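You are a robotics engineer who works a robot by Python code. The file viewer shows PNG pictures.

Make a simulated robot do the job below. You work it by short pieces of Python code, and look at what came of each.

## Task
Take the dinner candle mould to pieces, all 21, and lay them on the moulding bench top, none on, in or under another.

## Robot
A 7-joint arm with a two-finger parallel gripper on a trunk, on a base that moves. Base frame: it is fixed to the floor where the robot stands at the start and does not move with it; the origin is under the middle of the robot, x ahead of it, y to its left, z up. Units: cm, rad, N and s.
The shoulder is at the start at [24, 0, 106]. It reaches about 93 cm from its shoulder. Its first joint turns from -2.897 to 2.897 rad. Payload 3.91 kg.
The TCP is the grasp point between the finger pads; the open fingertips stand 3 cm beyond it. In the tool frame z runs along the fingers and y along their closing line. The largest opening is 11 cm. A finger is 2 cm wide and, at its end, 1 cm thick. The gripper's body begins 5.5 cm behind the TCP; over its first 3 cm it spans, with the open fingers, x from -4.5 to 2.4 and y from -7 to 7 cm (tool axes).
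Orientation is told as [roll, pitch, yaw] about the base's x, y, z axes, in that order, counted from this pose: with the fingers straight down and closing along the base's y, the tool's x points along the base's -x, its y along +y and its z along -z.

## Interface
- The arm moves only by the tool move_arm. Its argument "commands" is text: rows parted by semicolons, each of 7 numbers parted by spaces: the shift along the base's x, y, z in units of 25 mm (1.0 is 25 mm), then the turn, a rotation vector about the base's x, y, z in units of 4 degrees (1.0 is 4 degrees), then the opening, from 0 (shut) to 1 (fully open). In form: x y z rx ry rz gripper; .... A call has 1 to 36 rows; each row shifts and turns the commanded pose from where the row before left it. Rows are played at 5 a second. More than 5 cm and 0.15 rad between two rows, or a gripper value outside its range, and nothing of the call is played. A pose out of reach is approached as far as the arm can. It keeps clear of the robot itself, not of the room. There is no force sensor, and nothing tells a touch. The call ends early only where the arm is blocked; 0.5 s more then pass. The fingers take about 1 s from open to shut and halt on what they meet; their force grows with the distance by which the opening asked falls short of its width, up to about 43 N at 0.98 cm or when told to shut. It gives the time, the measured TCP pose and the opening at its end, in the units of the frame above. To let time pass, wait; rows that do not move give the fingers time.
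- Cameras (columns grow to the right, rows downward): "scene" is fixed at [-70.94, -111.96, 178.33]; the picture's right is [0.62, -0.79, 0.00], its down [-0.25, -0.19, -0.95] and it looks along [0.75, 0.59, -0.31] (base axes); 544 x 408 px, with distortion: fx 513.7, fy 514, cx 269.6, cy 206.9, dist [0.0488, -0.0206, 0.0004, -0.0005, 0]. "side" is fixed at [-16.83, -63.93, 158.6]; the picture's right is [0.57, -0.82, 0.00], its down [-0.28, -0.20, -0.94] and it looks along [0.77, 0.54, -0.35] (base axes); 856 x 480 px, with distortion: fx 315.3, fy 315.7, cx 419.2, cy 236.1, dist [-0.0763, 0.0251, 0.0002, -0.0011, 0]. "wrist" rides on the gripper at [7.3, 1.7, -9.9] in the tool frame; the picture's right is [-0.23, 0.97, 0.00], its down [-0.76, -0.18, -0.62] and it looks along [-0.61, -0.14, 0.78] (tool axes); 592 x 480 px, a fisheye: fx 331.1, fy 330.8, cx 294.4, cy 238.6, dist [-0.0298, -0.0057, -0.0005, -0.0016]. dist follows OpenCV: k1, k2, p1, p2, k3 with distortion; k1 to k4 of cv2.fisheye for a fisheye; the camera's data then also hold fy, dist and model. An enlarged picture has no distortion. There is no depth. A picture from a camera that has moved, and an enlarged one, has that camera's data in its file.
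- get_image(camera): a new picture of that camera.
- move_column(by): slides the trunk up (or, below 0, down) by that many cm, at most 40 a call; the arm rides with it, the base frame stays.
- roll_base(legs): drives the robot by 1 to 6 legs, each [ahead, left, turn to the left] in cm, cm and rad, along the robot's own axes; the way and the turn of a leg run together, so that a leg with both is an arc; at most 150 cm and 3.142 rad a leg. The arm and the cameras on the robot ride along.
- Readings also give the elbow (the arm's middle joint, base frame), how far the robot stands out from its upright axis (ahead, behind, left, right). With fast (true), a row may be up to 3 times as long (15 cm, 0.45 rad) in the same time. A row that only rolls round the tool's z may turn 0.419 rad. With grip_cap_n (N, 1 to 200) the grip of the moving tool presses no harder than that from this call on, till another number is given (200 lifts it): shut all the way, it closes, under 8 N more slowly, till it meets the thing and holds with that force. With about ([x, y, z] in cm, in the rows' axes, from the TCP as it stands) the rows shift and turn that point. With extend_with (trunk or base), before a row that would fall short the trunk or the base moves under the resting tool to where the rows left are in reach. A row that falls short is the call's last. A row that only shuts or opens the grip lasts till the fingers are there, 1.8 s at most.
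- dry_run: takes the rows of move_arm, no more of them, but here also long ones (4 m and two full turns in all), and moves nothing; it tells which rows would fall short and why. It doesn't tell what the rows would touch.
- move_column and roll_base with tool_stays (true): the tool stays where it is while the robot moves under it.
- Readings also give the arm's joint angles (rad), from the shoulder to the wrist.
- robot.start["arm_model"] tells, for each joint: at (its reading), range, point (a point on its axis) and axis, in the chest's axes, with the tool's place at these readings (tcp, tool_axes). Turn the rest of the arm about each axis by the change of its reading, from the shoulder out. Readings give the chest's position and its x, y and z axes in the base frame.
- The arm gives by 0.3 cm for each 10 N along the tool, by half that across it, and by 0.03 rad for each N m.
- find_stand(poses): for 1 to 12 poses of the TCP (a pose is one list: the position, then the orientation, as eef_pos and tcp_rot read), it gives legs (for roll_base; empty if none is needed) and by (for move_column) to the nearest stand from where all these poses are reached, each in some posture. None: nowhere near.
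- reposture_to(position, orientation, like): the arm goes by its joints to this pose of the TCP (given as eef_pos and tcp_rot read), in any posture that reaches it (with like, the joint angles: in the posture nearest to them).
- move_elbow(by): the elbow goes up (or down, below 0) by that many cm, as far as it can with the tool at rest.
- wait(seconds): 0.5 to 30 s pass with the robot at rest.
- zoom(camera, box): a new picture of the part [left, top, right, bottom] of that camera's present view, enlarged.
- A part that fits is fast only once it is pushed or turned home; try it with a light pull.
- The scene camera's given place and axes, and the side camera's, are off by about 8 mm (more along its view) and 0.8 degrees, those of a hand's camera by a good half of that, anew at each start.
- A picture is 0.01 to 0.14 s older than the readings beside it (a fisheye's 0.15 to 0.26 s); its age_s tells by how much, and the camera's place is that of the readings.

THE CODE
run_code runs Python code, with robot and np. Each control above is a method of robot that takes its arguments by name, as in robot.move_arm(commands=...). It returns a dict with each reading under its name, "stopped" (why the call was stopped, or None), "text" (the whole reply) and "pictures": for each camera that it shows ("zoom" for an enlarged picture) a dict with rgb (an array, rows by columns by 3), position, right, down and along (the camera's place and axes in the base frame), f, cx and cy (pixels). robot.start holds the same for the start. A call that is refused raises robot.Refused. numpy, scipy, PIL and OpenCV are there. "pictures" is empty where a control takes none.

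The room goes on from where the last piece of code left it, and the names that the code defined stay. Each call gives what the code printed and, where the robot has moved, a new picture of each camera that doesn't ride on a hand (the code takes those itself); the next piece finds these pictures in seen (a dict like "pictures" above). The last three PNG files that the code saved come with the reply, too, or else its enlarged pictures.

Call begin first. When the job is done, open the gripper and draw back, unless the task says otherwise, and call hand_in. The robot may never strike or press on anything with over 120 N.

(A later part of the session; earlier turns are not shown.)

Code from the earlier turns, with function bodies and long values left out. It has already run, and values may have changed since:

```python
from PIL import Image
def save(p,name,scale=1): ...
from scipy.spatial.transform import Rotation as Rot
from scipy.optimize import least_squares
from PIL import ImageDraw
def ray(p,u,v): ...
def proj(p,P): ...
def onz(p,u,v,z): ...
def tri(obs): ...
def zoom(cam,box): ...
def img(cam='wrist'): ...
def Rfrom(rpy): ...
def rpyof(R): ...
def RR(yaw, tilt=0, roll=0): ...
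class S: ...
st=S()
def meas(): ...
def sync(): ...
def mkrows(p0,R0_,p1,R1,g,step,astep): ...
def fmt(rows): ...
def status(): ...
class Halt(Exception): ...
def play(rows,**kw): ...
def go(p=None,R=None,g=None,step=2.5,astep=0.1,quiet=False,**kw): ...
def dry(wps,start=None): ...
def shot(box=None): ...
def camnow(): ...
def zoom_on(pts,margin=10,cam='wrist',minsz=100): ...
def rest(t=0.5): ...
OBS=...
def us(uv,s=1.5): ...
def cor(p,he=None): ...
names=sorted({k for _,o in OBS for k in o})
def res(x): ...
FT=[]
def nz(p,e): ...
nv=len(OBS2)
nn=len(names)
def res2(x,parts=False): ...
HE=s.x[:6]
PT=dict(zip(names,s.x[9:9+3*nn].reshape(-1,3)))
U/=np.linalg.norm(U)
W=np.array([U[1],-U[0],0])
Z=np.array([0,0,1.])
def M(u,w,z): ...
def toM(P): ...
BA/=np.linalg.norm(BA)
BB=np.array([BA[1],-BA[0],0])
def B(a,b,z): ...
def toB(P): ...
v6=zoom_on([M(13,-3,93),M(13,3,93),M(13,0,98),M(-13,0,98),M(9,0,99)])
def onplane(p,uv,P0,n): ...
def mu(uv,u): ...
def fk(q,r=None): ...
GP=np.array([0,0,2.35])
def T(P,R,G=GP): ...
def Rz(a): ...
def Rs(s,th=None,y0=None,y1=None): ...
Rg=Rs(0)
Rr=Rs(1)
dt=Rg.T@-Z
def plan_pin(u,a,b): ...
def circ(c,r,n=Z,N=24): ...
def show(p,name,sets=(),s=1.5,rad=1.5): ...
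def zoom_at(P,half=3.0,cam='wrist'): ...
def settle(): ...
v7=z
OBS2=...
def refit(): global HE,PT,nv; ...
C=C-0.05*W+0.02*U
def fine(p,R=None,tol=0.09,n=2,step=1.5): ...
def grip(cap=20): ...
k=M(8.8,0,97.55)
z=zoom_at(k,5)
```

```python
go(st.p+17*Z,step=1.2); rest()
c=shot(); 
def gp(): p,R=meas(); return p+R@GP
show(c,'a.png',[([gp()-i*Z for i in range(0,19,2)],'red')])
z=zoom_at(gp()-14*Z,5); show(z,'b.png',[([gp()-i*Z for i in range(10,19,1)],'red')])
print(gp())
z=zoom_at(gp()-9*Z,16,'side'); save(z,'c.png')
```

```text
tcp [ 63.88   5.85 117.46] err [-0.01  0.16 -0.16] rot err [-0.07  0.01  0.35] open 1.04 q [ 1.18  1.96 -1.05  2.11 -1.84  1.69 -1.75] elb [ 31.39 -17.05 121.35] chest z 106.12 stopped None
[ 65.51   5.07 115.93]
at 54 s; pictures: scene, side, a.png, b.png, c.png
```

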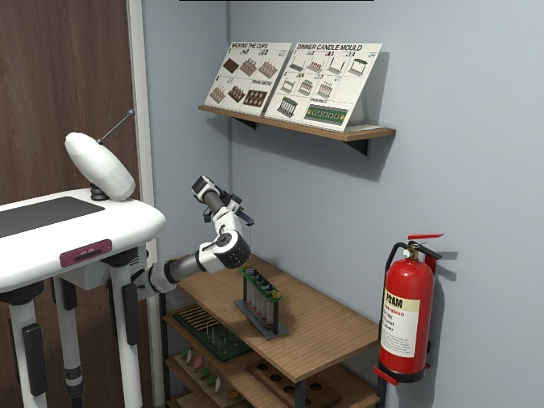

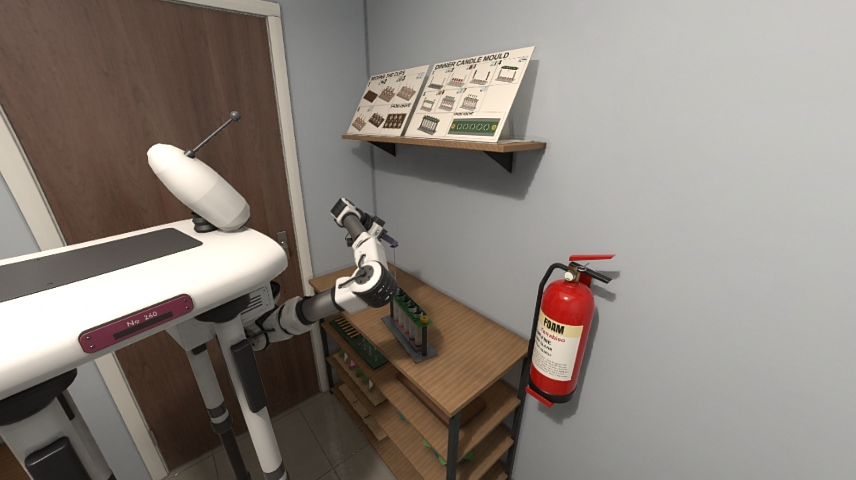

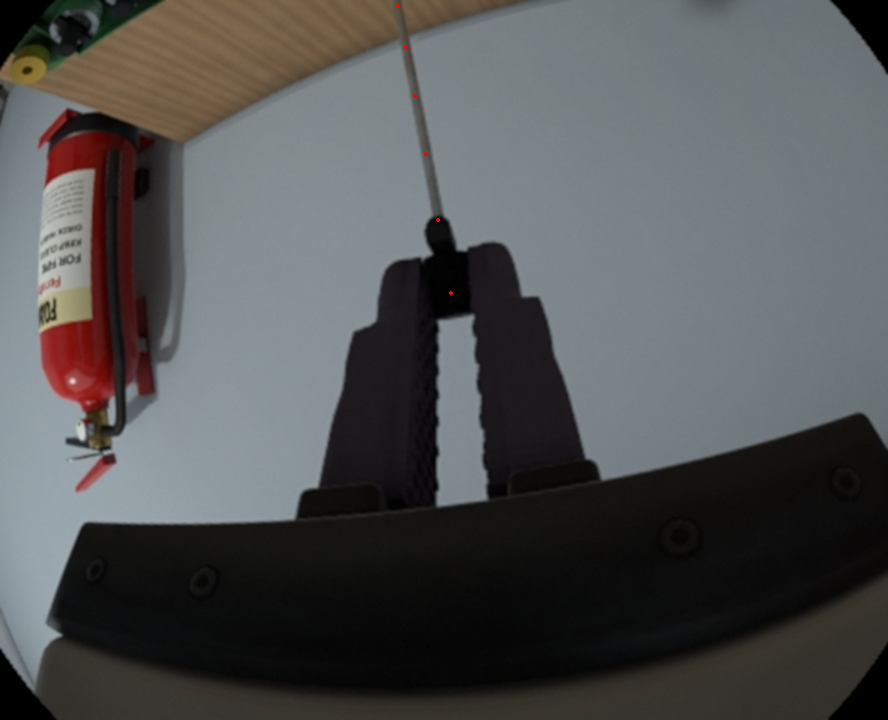

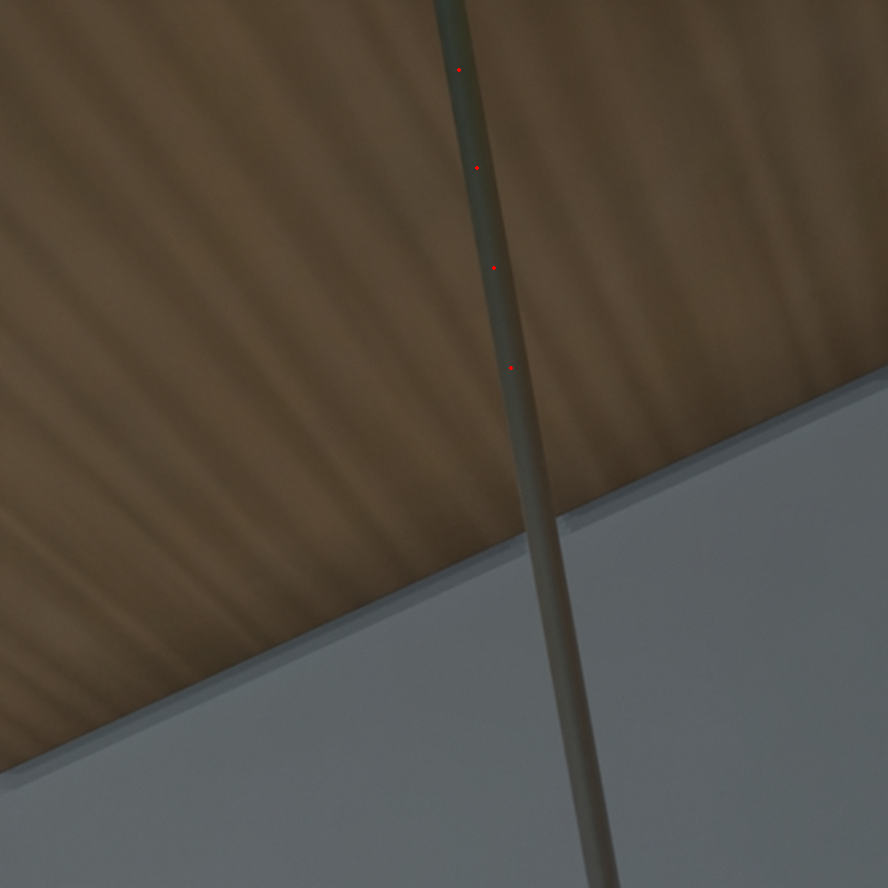

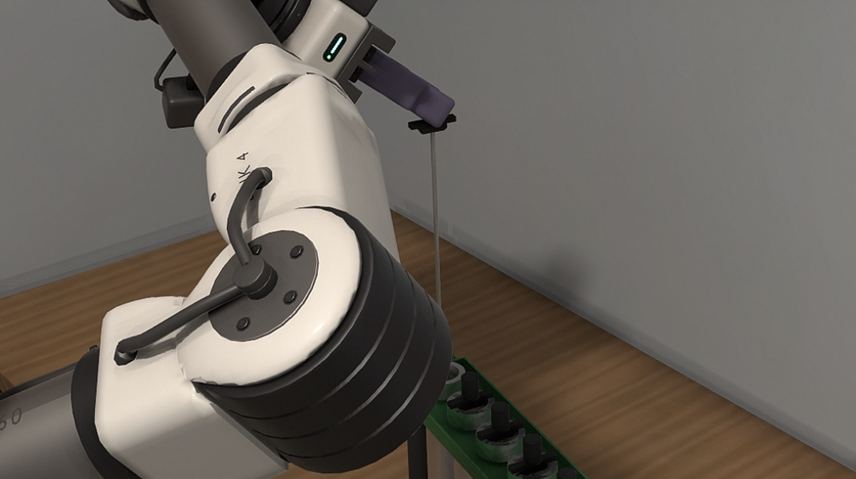

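```python
z=zoom_at(gp()-9*Z,16,'scene'); show(z,'c.png',[([gp()-i*Z+W for i in range(0,21,2)],'red')],s=2)
```

```text
at 54 s; pictures: c.png
```

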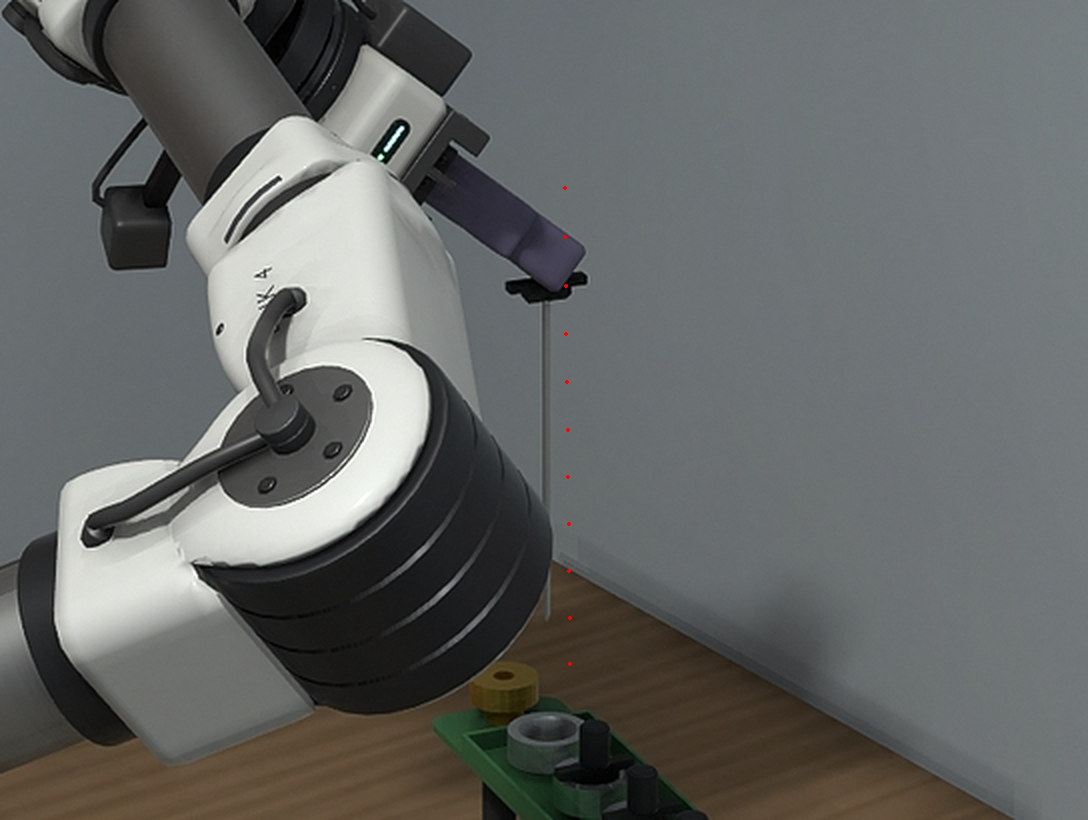

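```python
def path(wps,step=2.5,astep=0.12,**kw):
    rows=[]; p,R=st.p,st.R
    for p1,R1 in wps:
        rows+=mkrows(p,R,p1,R1,st.g,step,astep); p,R=np.array(p1,float),R1
    play(rows,**kw); st.p=p.copy(); st.R=R.copy(); status()
    if np.linalg.norm(meas()[0]-p)>1.0: print(st.r['text']); raise Halt('far')
def flip(a=70,b=16,z0=116,z1=100):
    path([(T(B(a,b,z0),Rg),Rg)]+[(T(B(a,b,z0+(z1-z0)*s),Rs(s)),Rs(s)) for s in (.25,.5,.75,1)])
flip()
path([(T(B(88,23,92),Rr),Rr),(T(B(88,23,85),Rr),Rr)]); rest()
print(toB(gp())); print([toB(x) for x in fk(st.r['joint angles'])[0]])
c=shot(); show(c,'a.png',[([gp()+i*BB for i in range(0,16,1)],'red')])
z=zoom_at(gp()+6*BB,16,'scene'); save(z,'b.png',2)
```

```text
tcp [ 73.49  30.58 101.69] err [-0.14  0.22 -0.11] rot err [-0.17  0.23  0.13] open 1.05 q [ 0.43  1.68 -1.37  1.76 -2.13  1.74  1.49] elb [ 49.69  -0.06 110.62] chest z 105.88 stopped None
tcp [85.31 46.22 86.41] err [ 0.21  0.33 -0.39] rot err [ 0.04 -0.    0.13] open 1.04 q [-0.14  1.51 -1.57  0.89 -2.3   1.36  1.38] elb [ 51.35  20.18 103.81] chest z 105.88 stopped None
[88.37 23.11 84.59]
[array([ 37.12, -36.32, 115.88]), array([ 37.12, -36.32, 105.88]), array([ 41.36, -26.41, 105.23]), array([ 54.51,  -4.68, 103.69]), array([ 64.65,   1.8 , 103.06]), array([ 88.21,   8.35, 102.09]), array([88.23, 12.84, 96.72]), array([88.26, 21.5 , 86.37])]
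at 67 s; pictures: scene, side, a.png, b.png
```

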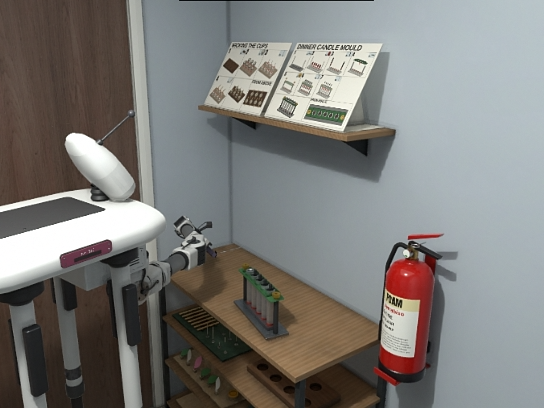

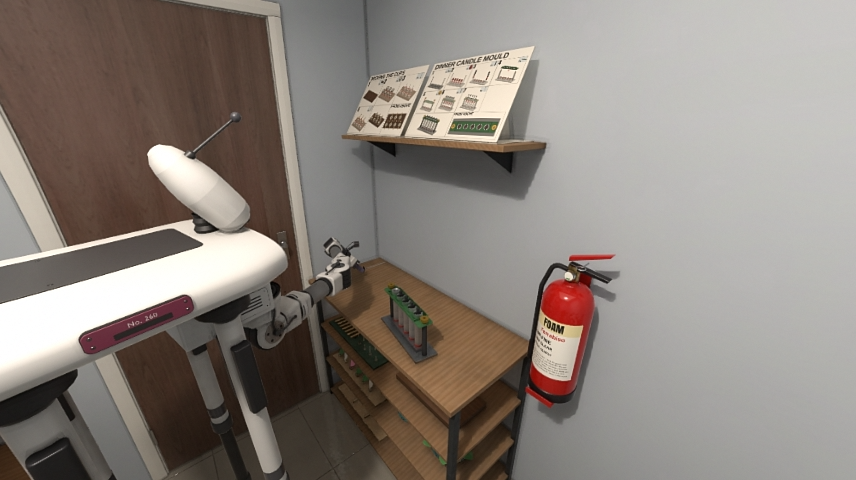

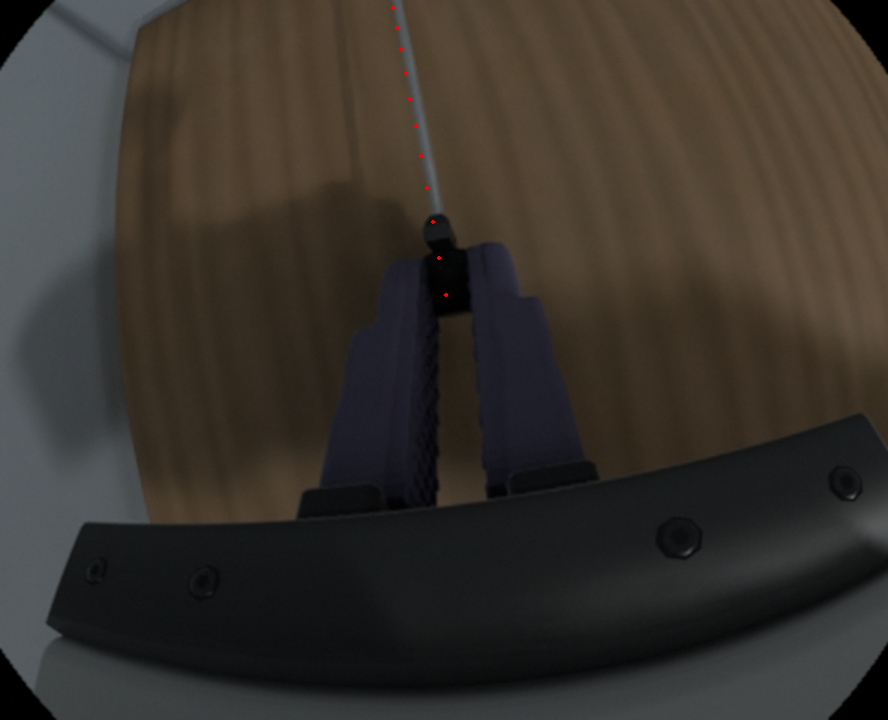

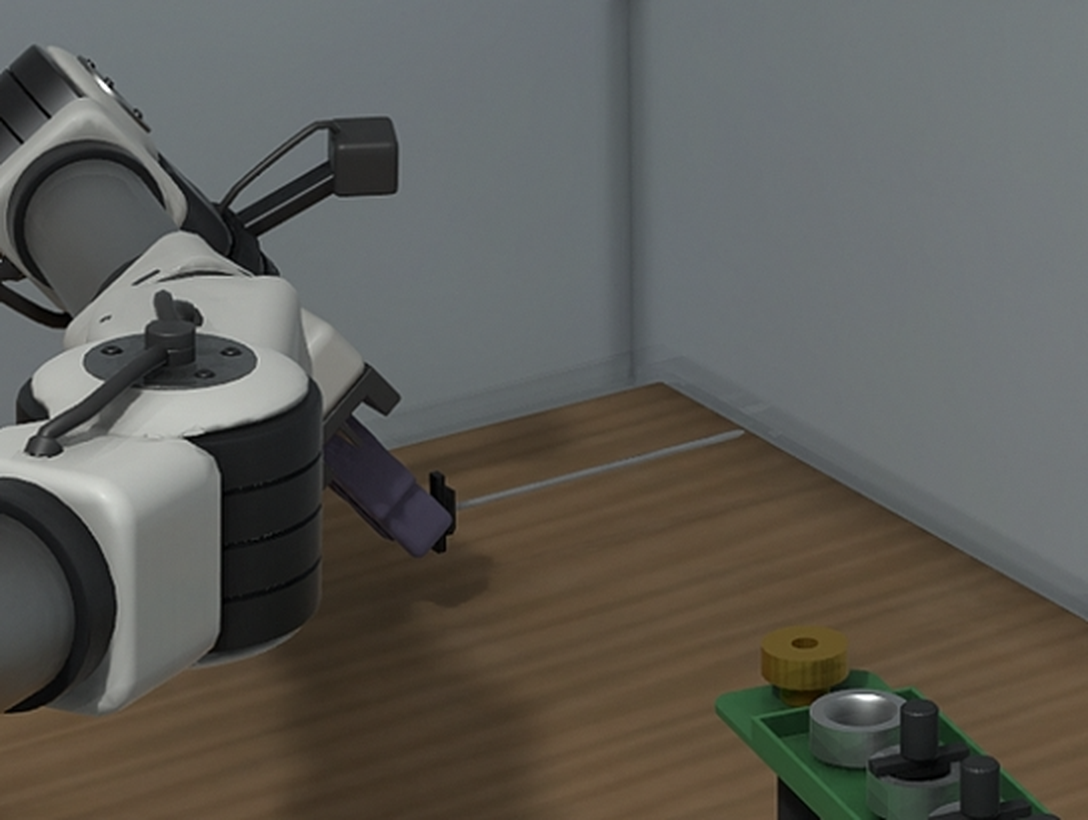

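```python
Rr2=Rot.from_rotvec(BA*np.radians(4.5)).as_matrix()@Rr; print(Rr2@dt)
fine(T(B(88,23,83),Rr2),Rr2)
fine(T(B(88,23,82.0),Rr2),step=0.7)
print(toB(gp()))
z=zoom_at(gp()+6*BB,10,'scene'); save(z,'b.png',2)
z=zoom_at(gp()+2*BB,5); show(z,'a.png')
```

```text
[ 0.96 -0.26 -0.08]
fine err [-0.07 -0.02  0.09]
fine err [ 0.1  -0.03  0.18]
[88.   23.11 82.18]
at 72 s; pictures: scene, side, b.png, a.png
```

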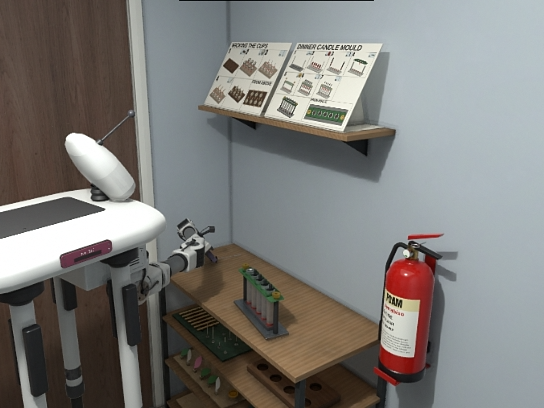

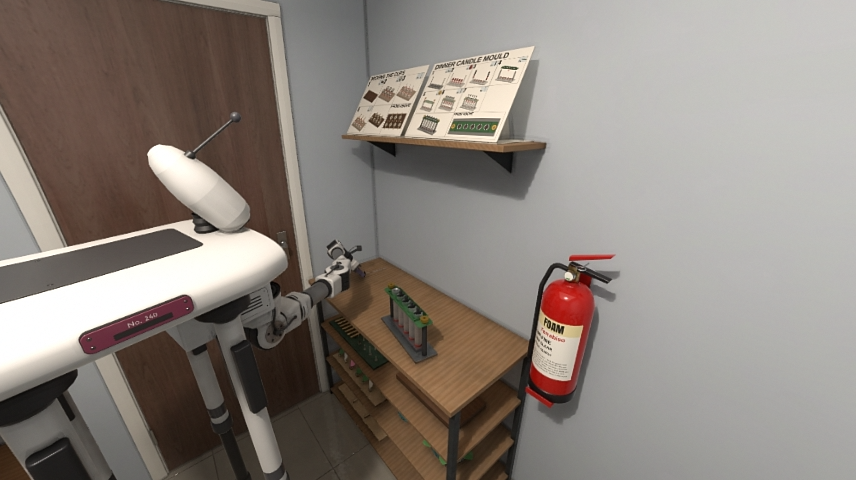

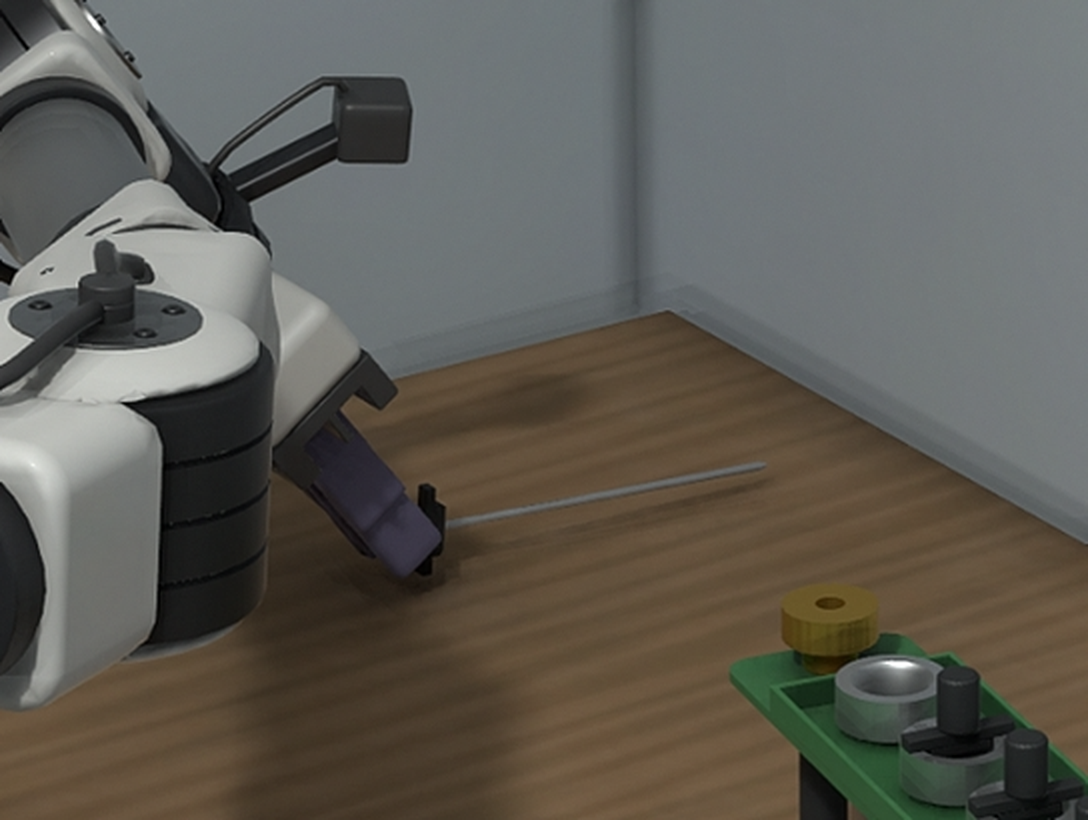

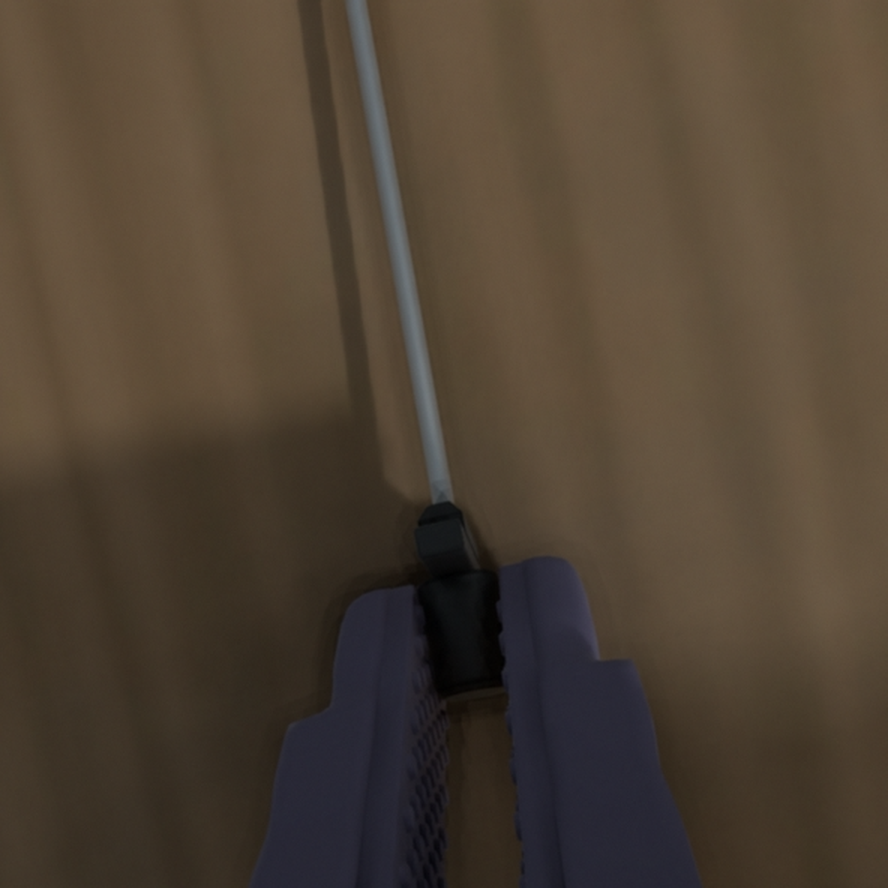

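```python
go(st.p-0.35*Z,step=0.3); rest(); print(toB(gp()))
go(g=3.0/11); rest(1.0)
z=zoom_at(gp()+2*BB,5); show(z,'a.png')
go(st.p+6*Z-2*BB,step=1.2); rest()
z=zoom_at(B(88,29,80),10,'scene'); save(z,'b.png',2)
```

```text
tcp [85.26 45.86 83.78] err [ 0.01  0.31 -0.09] rot err [-0.14 -0.16  0.08] open 1.05 q [-0.15  1.48 -1.56  0.82 -2.25  1.34  1.33] elb [ 50.95  20.82 102.69] chest z 105.88 stopped None
[88.02 23.01 81.88]
tcp [85.25 45.87 83.8 ] err [ 0.    0.32 -0.07] rot err [-0.14 -0.16  0.08] open 3.05 q [-0.15  1.48 -1.56  0.82 -2.25  1.34  1.33] elb [ 50.95  20.82 102.69] chest z 105.88 stopped None
tcp [83.4  46.49 89.64] err [ 0.08  0.42 -0.23] rot err [-0.14 -0.16  0.08] open 3.05 q [-0.12  1.55 -1.52  0.94 -2.22  1.45  1.35] elb [ 51.13  19.63 105.48] chest z 105.88 stopped None
at 77 s; pictures: scene, side, a.png, b.png
```

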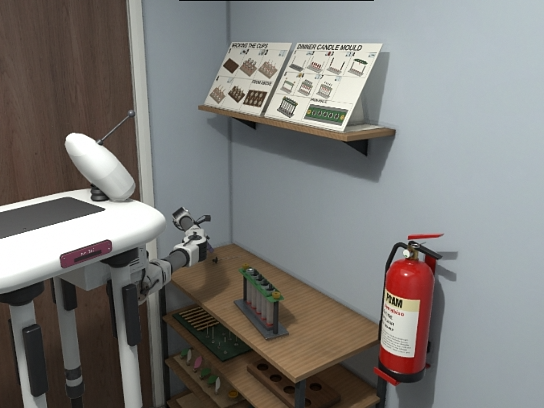

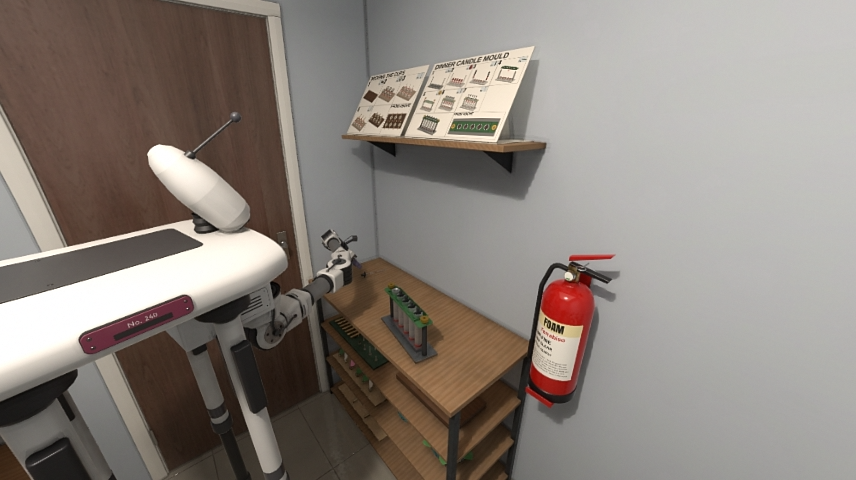

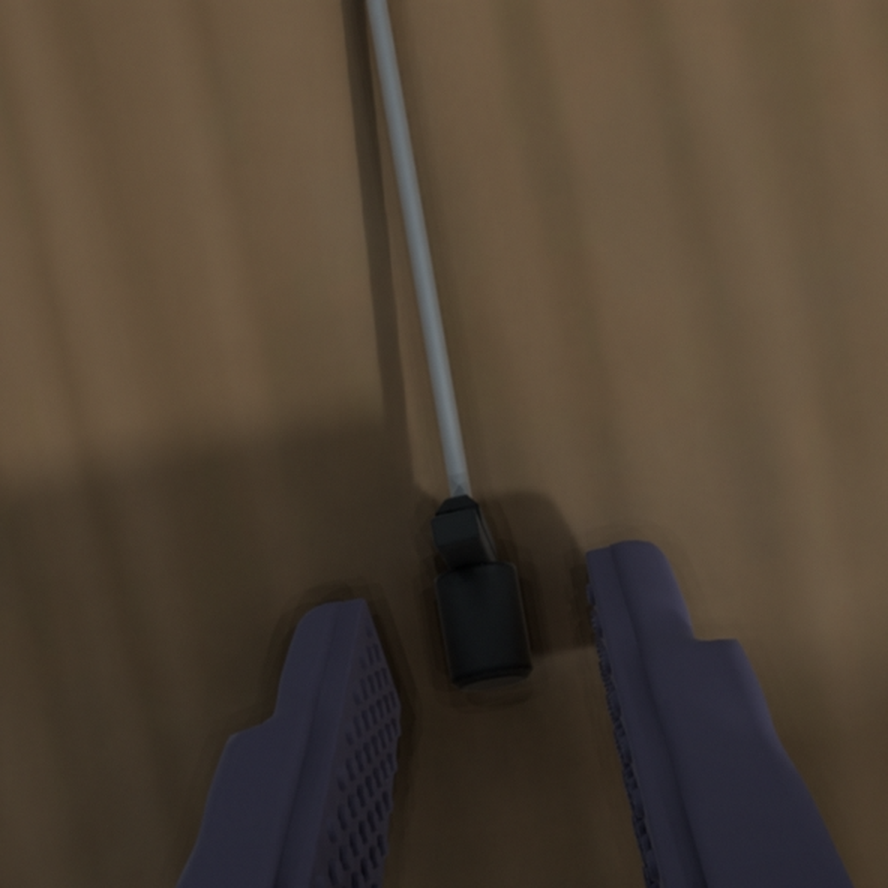

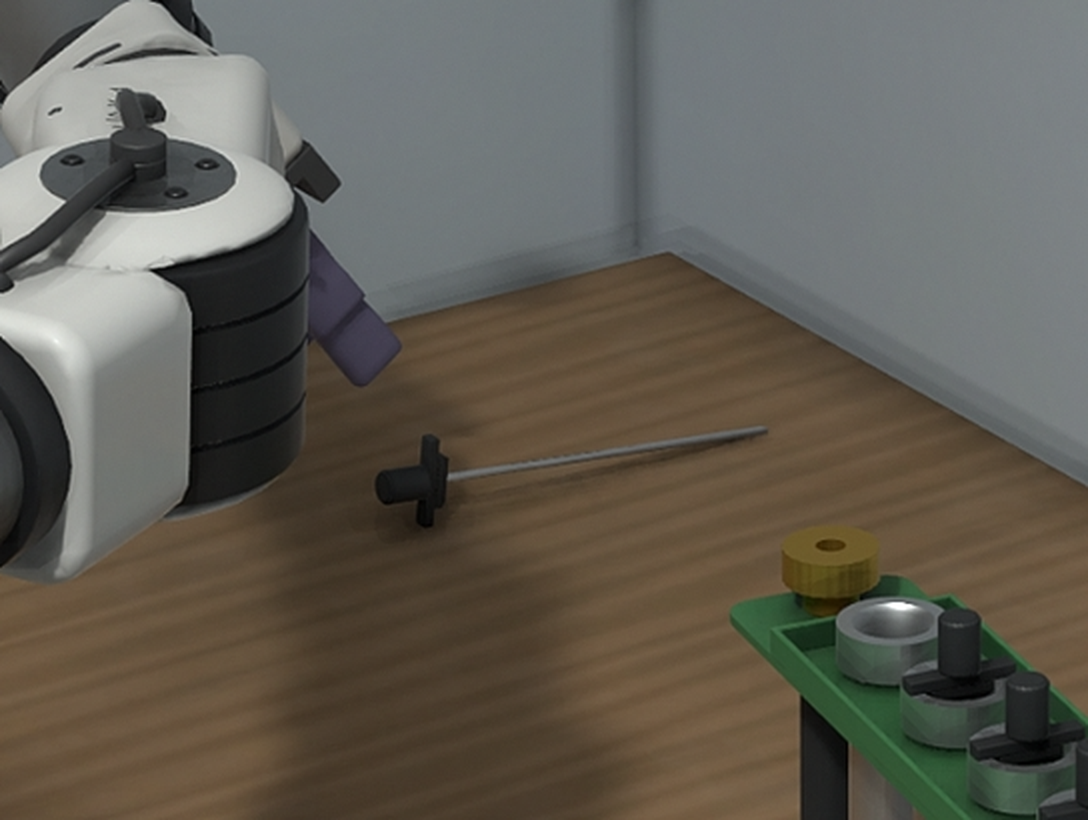

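```python
def unflip(a=70,b=16,z0=106,z1=100):
    path([(T(B(a,b,z0+(z1-z0)*s),Rs(s)),Rs(s)) for s in (1,.75,.5,.25,0)],step=4,astep=0.14)
def tile(ims,name,w=444):
    ims=[Image.fromarray(i['rgb']) for i in ims]; ims=[i.resize((w,int(i.height*w/i.width)),Image.LANCZOS) for i in ims]
    n=min(3,len(ims)); h=max(i.height for i in ims); out=Image.new('RGB',(w*n,h*((len(ims)+n-1)//n)))
    for j,i in enumerate(ims): out.paste(i,(j%n*w,j//n*h))
    out.save(name)
def pick_pin(u):
    ims=[]; k=M(u,0,97.55)
    go(T(k+8*Z,Rg),Rg,g=2.6/11,step=4,quiet=True)
    fine(T(k+2*Z,Rg),n=1); go(st.p-2*Z,step=0.7,quiet=True); rest(); print('err',meas()[0]-T(k,Rg))
    if np.linalg.norm(meas()[0]-T(k,Rg))>0.15: fine(T(k,Rg))
    ims.append(zoom_at(k,4))
    o=grip(20)
    if not .85<o<1.3: tile(ims,'a.png'); raise Halt('grip')
    go(st.p+1.5*Z,step=0.5,quiet=True); rest(); ims.append(zoom_at(k,5))
    go(st.p+17*Z,step=1.2,quiet=True); rest(); ims.append(shot())
    if not .85<st.r['opening']<1.3: tile(ims,'a.png'); raise Halt('lost')
    return ims
def lay_pin(a,b=23):
    flip()
    path([(T(B(a,b,92),Rr2),Rr2),(T(B(a,b,85),Rr2),Rr2)])
    fine(T(B(a,b,83),Rr2),n=1); rest(); dz=gp()[2]-81.85
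    go(st.p-dz*Z,step=0.4,quiet=True); rest(); print('release at',toB(gp()))
    ims=[shot()]
    go(g=3.0/11,quiet=True); rest(1.0)
    go(st.p+7*Z-2*BB,step=1.5,quiet=True); rest()
    ims.append(shot())
    return ims
go(st.p+8*Z,quiet=True); unflip()
ims=pick_pin(4.4); tile(ims,'a.png')
```

```text
tcp [ 73.48  30.98 107.44] err [ 0.02  0.24 -0.07] rot err [-0.08  0.08  0.13] open 3.05 q [ 0.36  1.98 -1.55  1.71 -2.02  1.72 -1.41] elb [ 48.18   3.61 120.69] chest z 106.02 stopped None
fine err [-0.08 -0.07  0.01]
err [ 0.04 -0.01 -0.1 ]
opening 1.03
at 98 s; pictures: scene, side, a.png
```

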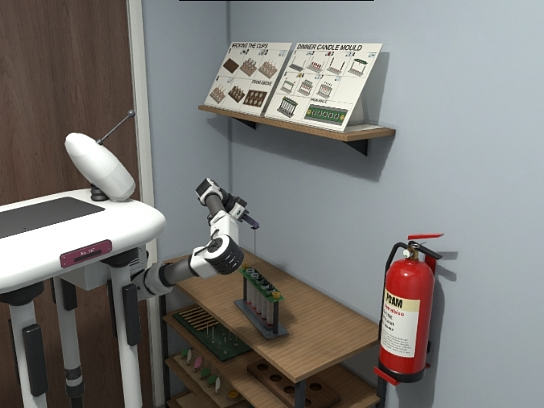

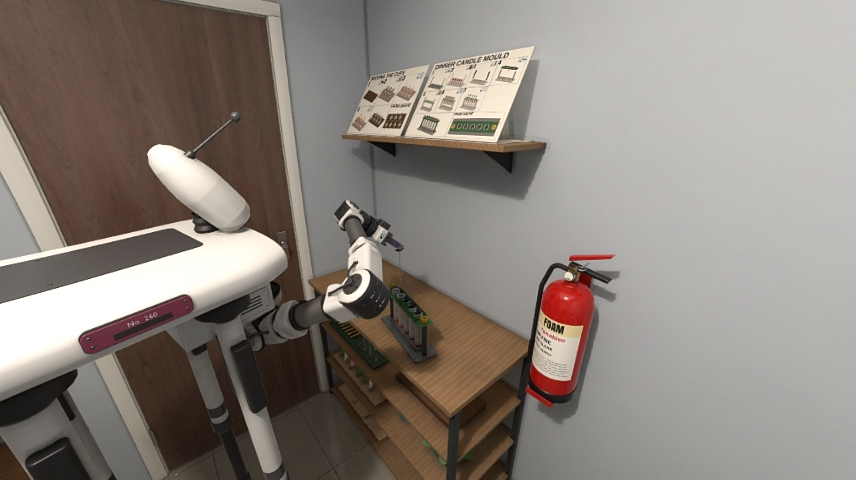

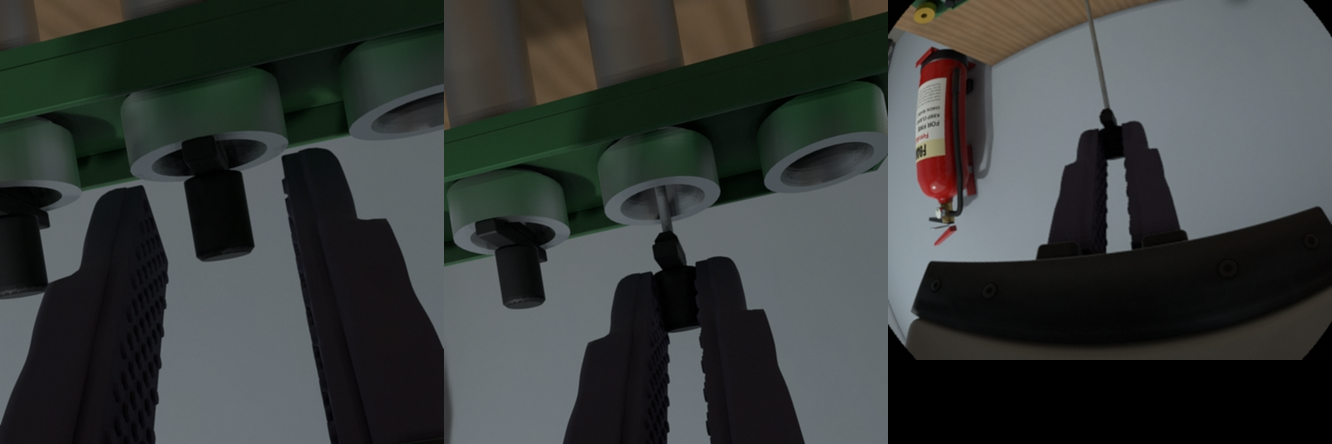

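```python
ims=lay_pin(82); go(st.p+8*Z,quiet=True); unflip()
ims+=pick_pin(0); tile(ims,'a.png')
```

```text
tcp [ 73.76  30.77 101.58] err [ 0.13  0.41 -0.22] rot err [-0.11  0.1  -0.14] open 1.04 q [ 0.41  1.65 -1.35  1.75 -2.16  1.76  1.48] elb [ 50.23   0.74 109.84] chest z 106.15 stopped None
tcp [83.68 40.51 86.89] err [ 0.01  0.45 -0.02] rot err [-0.19 -0.15  0.28] open 1.04 q [ 0.06  1.49 -1.51  1.14 -2.28  1.45  1.37] elb [ 51.88  13.22 103.18] chest z 106.16 stopped None
fine err [-0.07  0.06  0.05]
release at [82.06 23.14 81.77]
tcp [ 73.41  31.19 107.38] err [-0.05  0.45 -0.13] rot err [-0.31 -0.06  0.24] open 3.02 q [ 0.36  2.01 -1.58  1.71 -2.    1.7  -1.39] elb [ 47.85   3.93 121.24] chest z 106.14 stopped None
fine err [-0.14  0.02  0.23]
err [-0.15 -0.07  0.2 ]
fine err [0.03 0.12 0.02]
opening 1.04
at 141 s; pictures: scene, side, a.png
```

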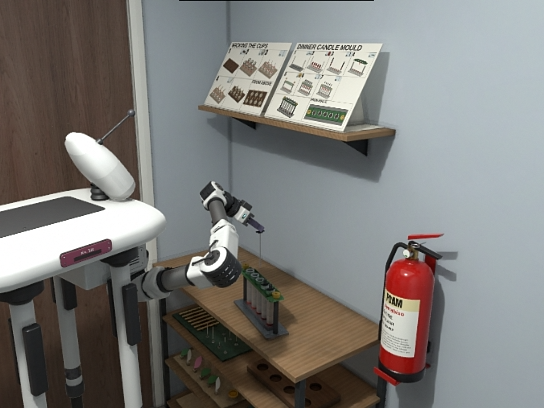

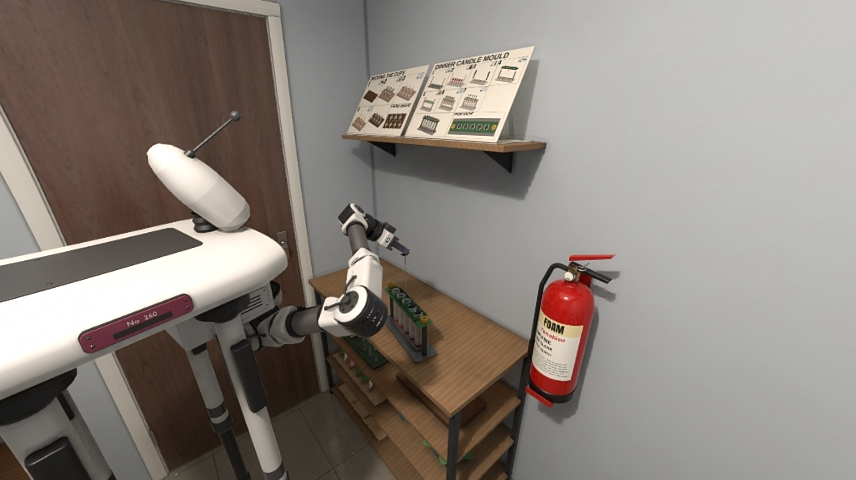

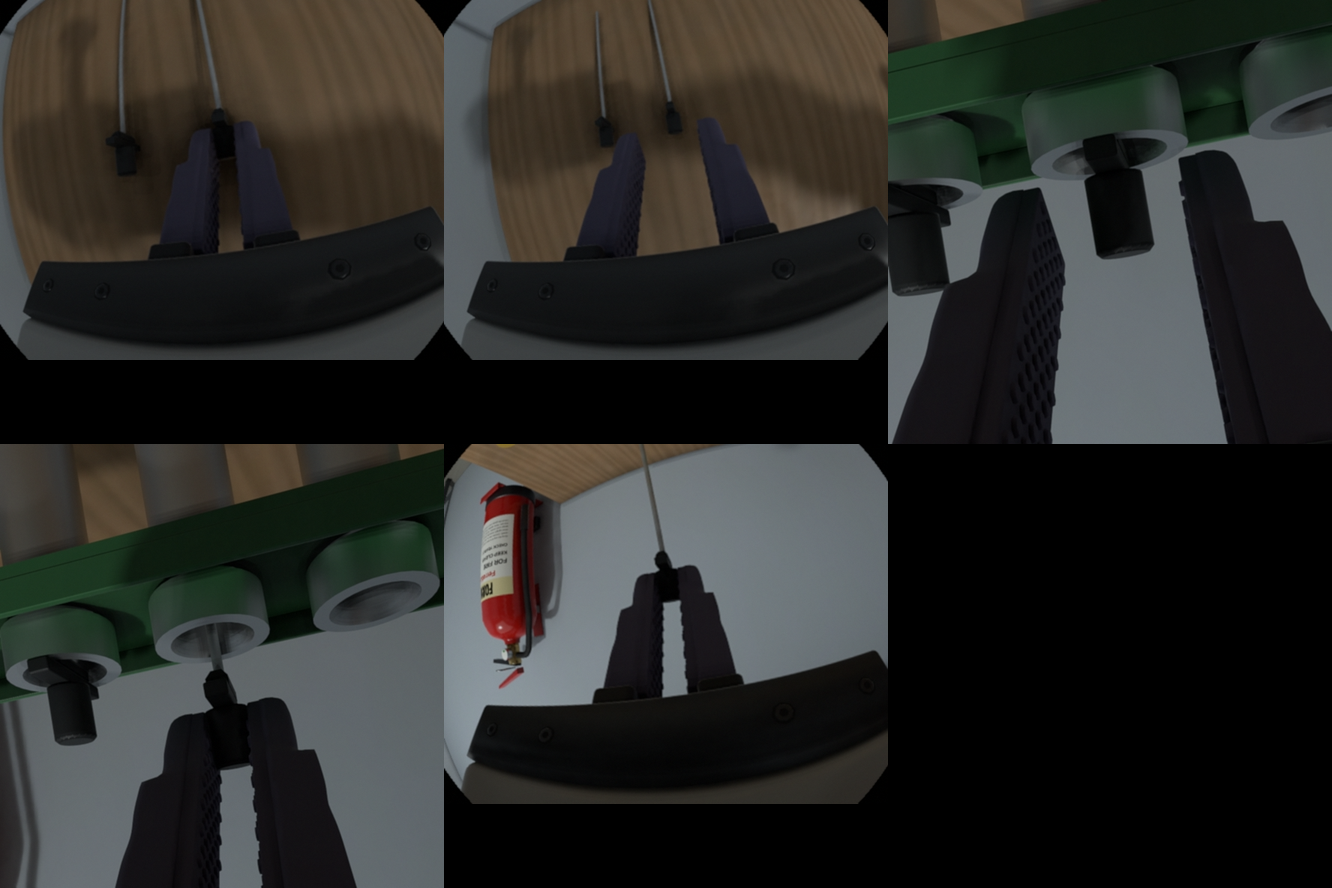

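```python
def clear():
    P=fk(st.r['joint angles'])[0]; out=[]
    for i,j,rad in [(2,3,6),(3,3,8),(3,4,6.5),(4,5,5),(5,6,6)]:
        pts=np.array([toM(P[i]+(P[j]-P[i])*t) for t in np.linspace(0,1,12)])
        d=np.maximum(np.abs(pts-[0,0,89])-[15.2,3,9],0); out.append(np.linalg.norm(d,axis=1).min()-rad)
    return np.array(out)
def elbow(by):
    st.r=robot.move_elbow(by=by); print('elbow',st.r['elbow'],st.r['stopped'],'tcp shift',meas()[0]-st.p)
def lay_pin(a,b=23):
    flip()
    path([(T(B(a,b,94),Rr2),Rr2)])
    if st.r['elbow'][2]<114: elbow(116-st.r['elbow'][2])
    print('clear',clear())
    path([(T(B(a,b,86),Rr2),Rr2)]); print('clear',clear())
    if clear().min()<5: raise Halt('near')
    fine(T(B(a,b,83),Rr2),n=1); rest(); dz=gp()[2]-81.85
    go(st.p-dz*Z,step=0.4,quiet=True); rest(); print('release at',toB(gp()),clear())
    ims=[shot()]
    go(g=3.0/11,quiet=True); rest(1.0)
    go(st.p+7*Z-2*BB,step=1.5,quiet=True); rest()
    ims.append(shot())
    return ims
ims=lay_pin(76); tile(ims,'a.png')
```

```text
tcp [ 73.76  30.93 101.63] err [ 0.13  0.57 -0.17] rot err [-0.28  0.14  0.  ] open 1.04 q [ 0.41  1.68 -1.36  1.74 -2.14  1.75  1.48] elb [ 50.05   0.95 110.42] chest z 105.78 stopped None
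tcp [82.17 34.55 95.73] err [ 0.07  0.28 -0.18] rot err [-0.2   0.15  0.32] open 1.04 q [ 0.23  1.61 -1.44  1.34 -2.17  1.57  1.33] elb [ 51.65   7.32 107.37] chest z 105.79 stopped None
elbow [50.52, 7.84, 116.09] None tcp shift [ 0.06  0.32 -0.18]
clear [15.39 13.39 12.74 14.19 21.61]
tcp [82.15 34.66 87.6 ] err [ 0.05  0.39 -0.31] rot err [-0.23  0.04  0.27] open 1.04 q [ 0.2   1.76 -1.86  1.36 -1.96  1.25  1.54] elb [ 51.68   8.15 112.08] chest z 106.16 stopped None
clear [11.71  9.71  7.63  9.07 20.22]
fine err [-0.15 -0.01 -0.09]
release at [75.9  22.92 81.74] [10.02  8.02  5.29  6.75 19.79]
at 161 s; pictures: scene, side, a.png
```

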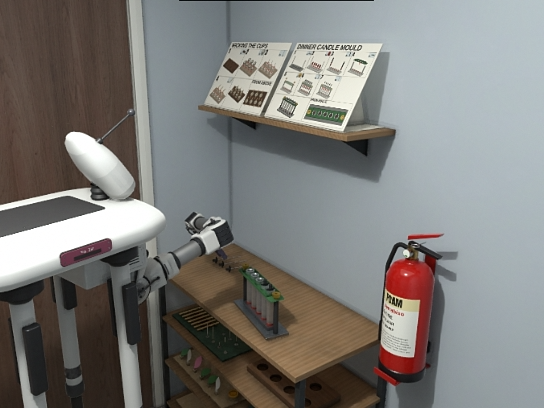

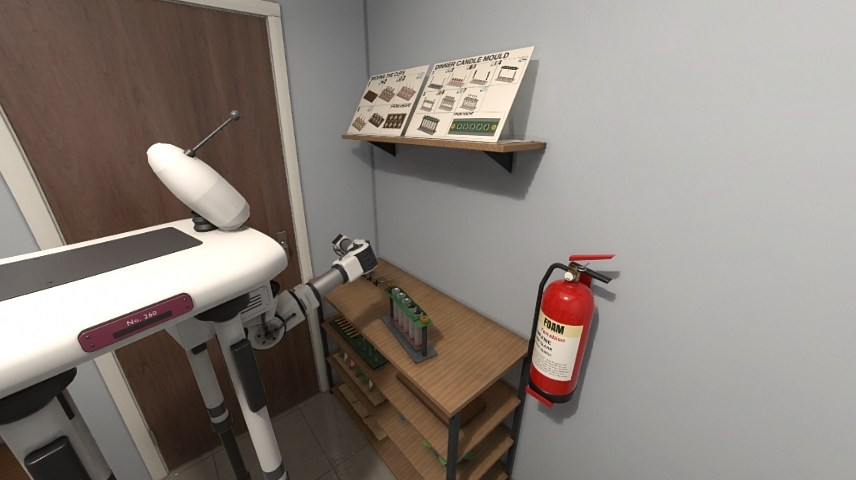

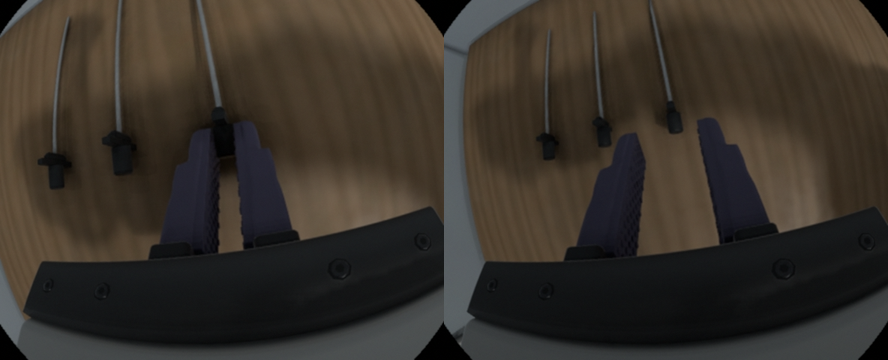

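```python
def lay_pin(a,b=23):
    flip(z1=103)
    if st.r['elbow'][2]<122: elbow(125-st.r['elbow'][2])
    path([(T(B(a,b,94),Rr2),Rr2)])
    if st.r['elbow'][2]<122: elbow(125-st.r['elbow'][2])
    print('clear',clear())
    path([(T(B(a,b,86),Rr2),Rr2)]); print('clear',clear())
    if clear().min()<6: raise Halt('near')
    fine(T(B(a,b,83),Rr2),n=1); rest(); dz=gp()[2]-81.85
    go(st.p-dz*Z,step=0.4,quiet=True); rest(); print('release at',toB(gp()),clear())
    ims=[shot()]
    go(g=3.0/11,quiet=True); rest(1.0)
    go(st.p+7*Z-2*BB,step=1.5,quiet=True); rest()
    ims.append(shot())
    return ims
go(st.p+8*Z,quiet=True); unflip()
ims=pick_pin(-4.4); tile(ims,'a.png')
```

```text
tcp [ 73.59  31.4  107.28] err [ 0.13  0.66 -0.23] rot err [-0.34  0.14  0.11] open 3.03 q [ 0.35  1.98 -1.55  1.7  -2.02  1.72 -1.41] elb [ 48.32   4.06 120.47] chest z 105.96 stopped None
clock: 170.7
eef_pos: [58.3, -5.23, 106.48]
tcp_rot: [-0.01, -0.873, -0.439]
opening: 2.66
joint angles: [1.604, 1.772, -1.187, 2.393, -1.995, 1.435, -1.833]
elbow: [18.24, -23.19, 114.35]
joints allow a turn about the tool's z of: [5.236, -1.047]
trunk travel left (down, up): [-57.6, 10.7]
robot x, y, heading: [-7.82, 12.05, -0.003]
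stands out: [69.8, 34.0, 34.0, 42.5]
chest position: [5.99, 11.97, 105.98]
chest axes: [[1.0, 0.0016, -0.0002], [-0.0016, 1.0, -0.0001], [0.0002, 0.0001, 1.0]]
Traceback (most recent call last):
  File "code29", line 18, in <module>
    ims=pick_pin(-4.4); tile(ims,'a.png')
  File "code26", line 11, in pick_pin
    go(T(k+8*Z,Rg),Rg,g=2.6/11,step=4,quiet=True)
    ~~^^^^^^^^^^^^^^^^^^^^^^^^^^^^^^^^^^^^^^^^^^^
  File "code5", line 33, in go
    if np.linalg.norm(meas()[0]-p)>1.0: print(st.r['text']); raise Halt('far')
                                                             ^^^^^^^^^^^^^^^^^
Halt: far
at 171 s; pictures: scene, side
```

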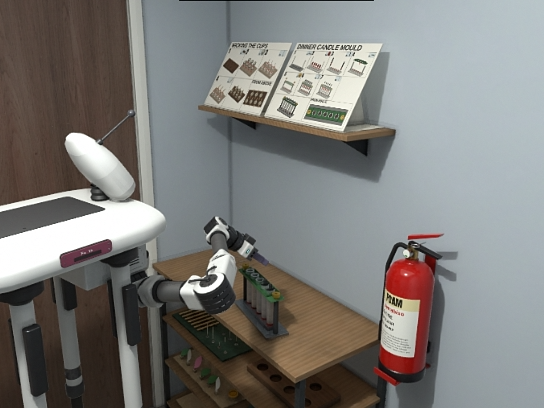

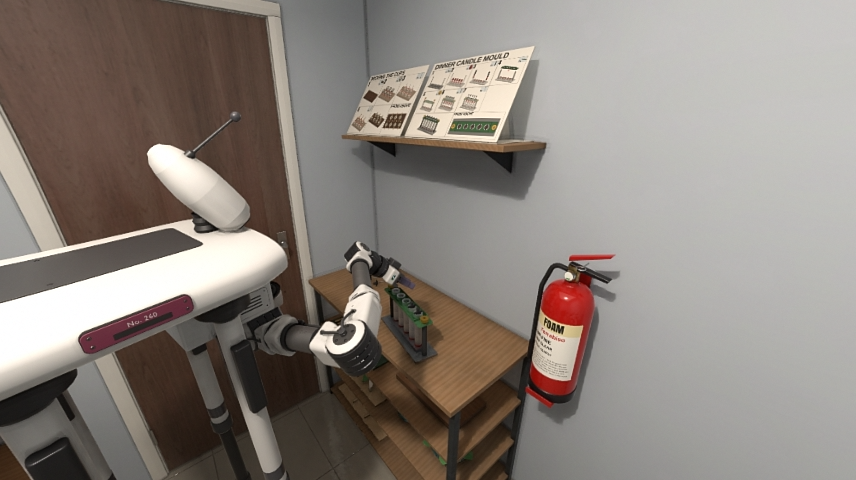

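```python
def go(p=None,R=None,g=None,step=2.5,astep=0.1,quiet=False,**kw):
    if g is not None: st.g=g
    if p is None and R is None:
        play([[0,0,0,0,0,0,st.g]],**kw)
    else:
        p=st.p if p is None else np.array(p,float); R=st.R if R is None else R
        p0,R0_=meas(); play(mkrows(p0,R0_,p,R,st.g,step,astep),**kw); st.p=p.copy(); st.R=R.copy()
    if not quiet: status()
    if np.linalg.norm(meas()[0]-st.p)>1.0: print(st.r['text']); raise Halt('far')
def path(wps,step=2.5,astep=0.12,**kw):
    rows=[]; p,R=meas()
    for p1,R1 in wps:
        rows+=mkrows(p,R,p1,R1,st.g,step,astep); p,R=np.array(p1,float),R1
    play(rows,**kw); st.p=p.copy(); st.R=R.copy(); status()
    if np.linalg.norm(meas()[0]-p)>1.0: print(st.r['text']); raise Halt('far')
def fine(p,R=None,tol=0.13,n=2,step=1.5):
    p=np.array(p,float); go(p,R,step=step,quiet=True); rest()
    for i in range(n):
        if np.linalg.norm(p-meas()[0])<tol: break
        go(p,quiet=True); rest()
    print('fine err',meas()[0]-p,np.degrees(Rot.from_matrix(meas()[1]@st.R.T).as_rotvec()))
def lay_pin(a,b=23):
    flip(z1=103)
    if st.r['elbow'][2]<122: elbow(125-st.r['elbow'][2])
    path([(T(B(a,b,94),Rr2),Rr2)])
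    if st.r['elbow'][2]<122: elbow(125-st.r['elbow'][2])
    print('clear',clear())
    path([(T(B(a,b,86),Rr2),Rr2)]); print('clear',clear())
    if clear().min()<6: raise Halt('near')
    fine(T(B(a,b,83),Rr2),n=1)
    go(T(B(a,b,81.85),Rr2),step=0.4,quiet=True); rest(); print('release at',toB(gp()),clear())
    ims=[shot()]
    go(g=3.0/11,quiet=True); rest(1.0)
    go(st.p+7*Z-2*BB,step=1.5,quiet=True); rest()
    ims.append(shot())
    return ims
ims=pick_pin(-4.4); tile(ims,'a.png')
```

```text
fine err [ 0.08 -0.13 -0.02] [ 0.27 -0.03  0.29]
err [-0.17 -0.06  0.13]
fine err [-0.    0.    0.08] [-0.1  -0.04 -0.11]
opening 1.04
at 184 s; pictures: scene, side, a.png
```

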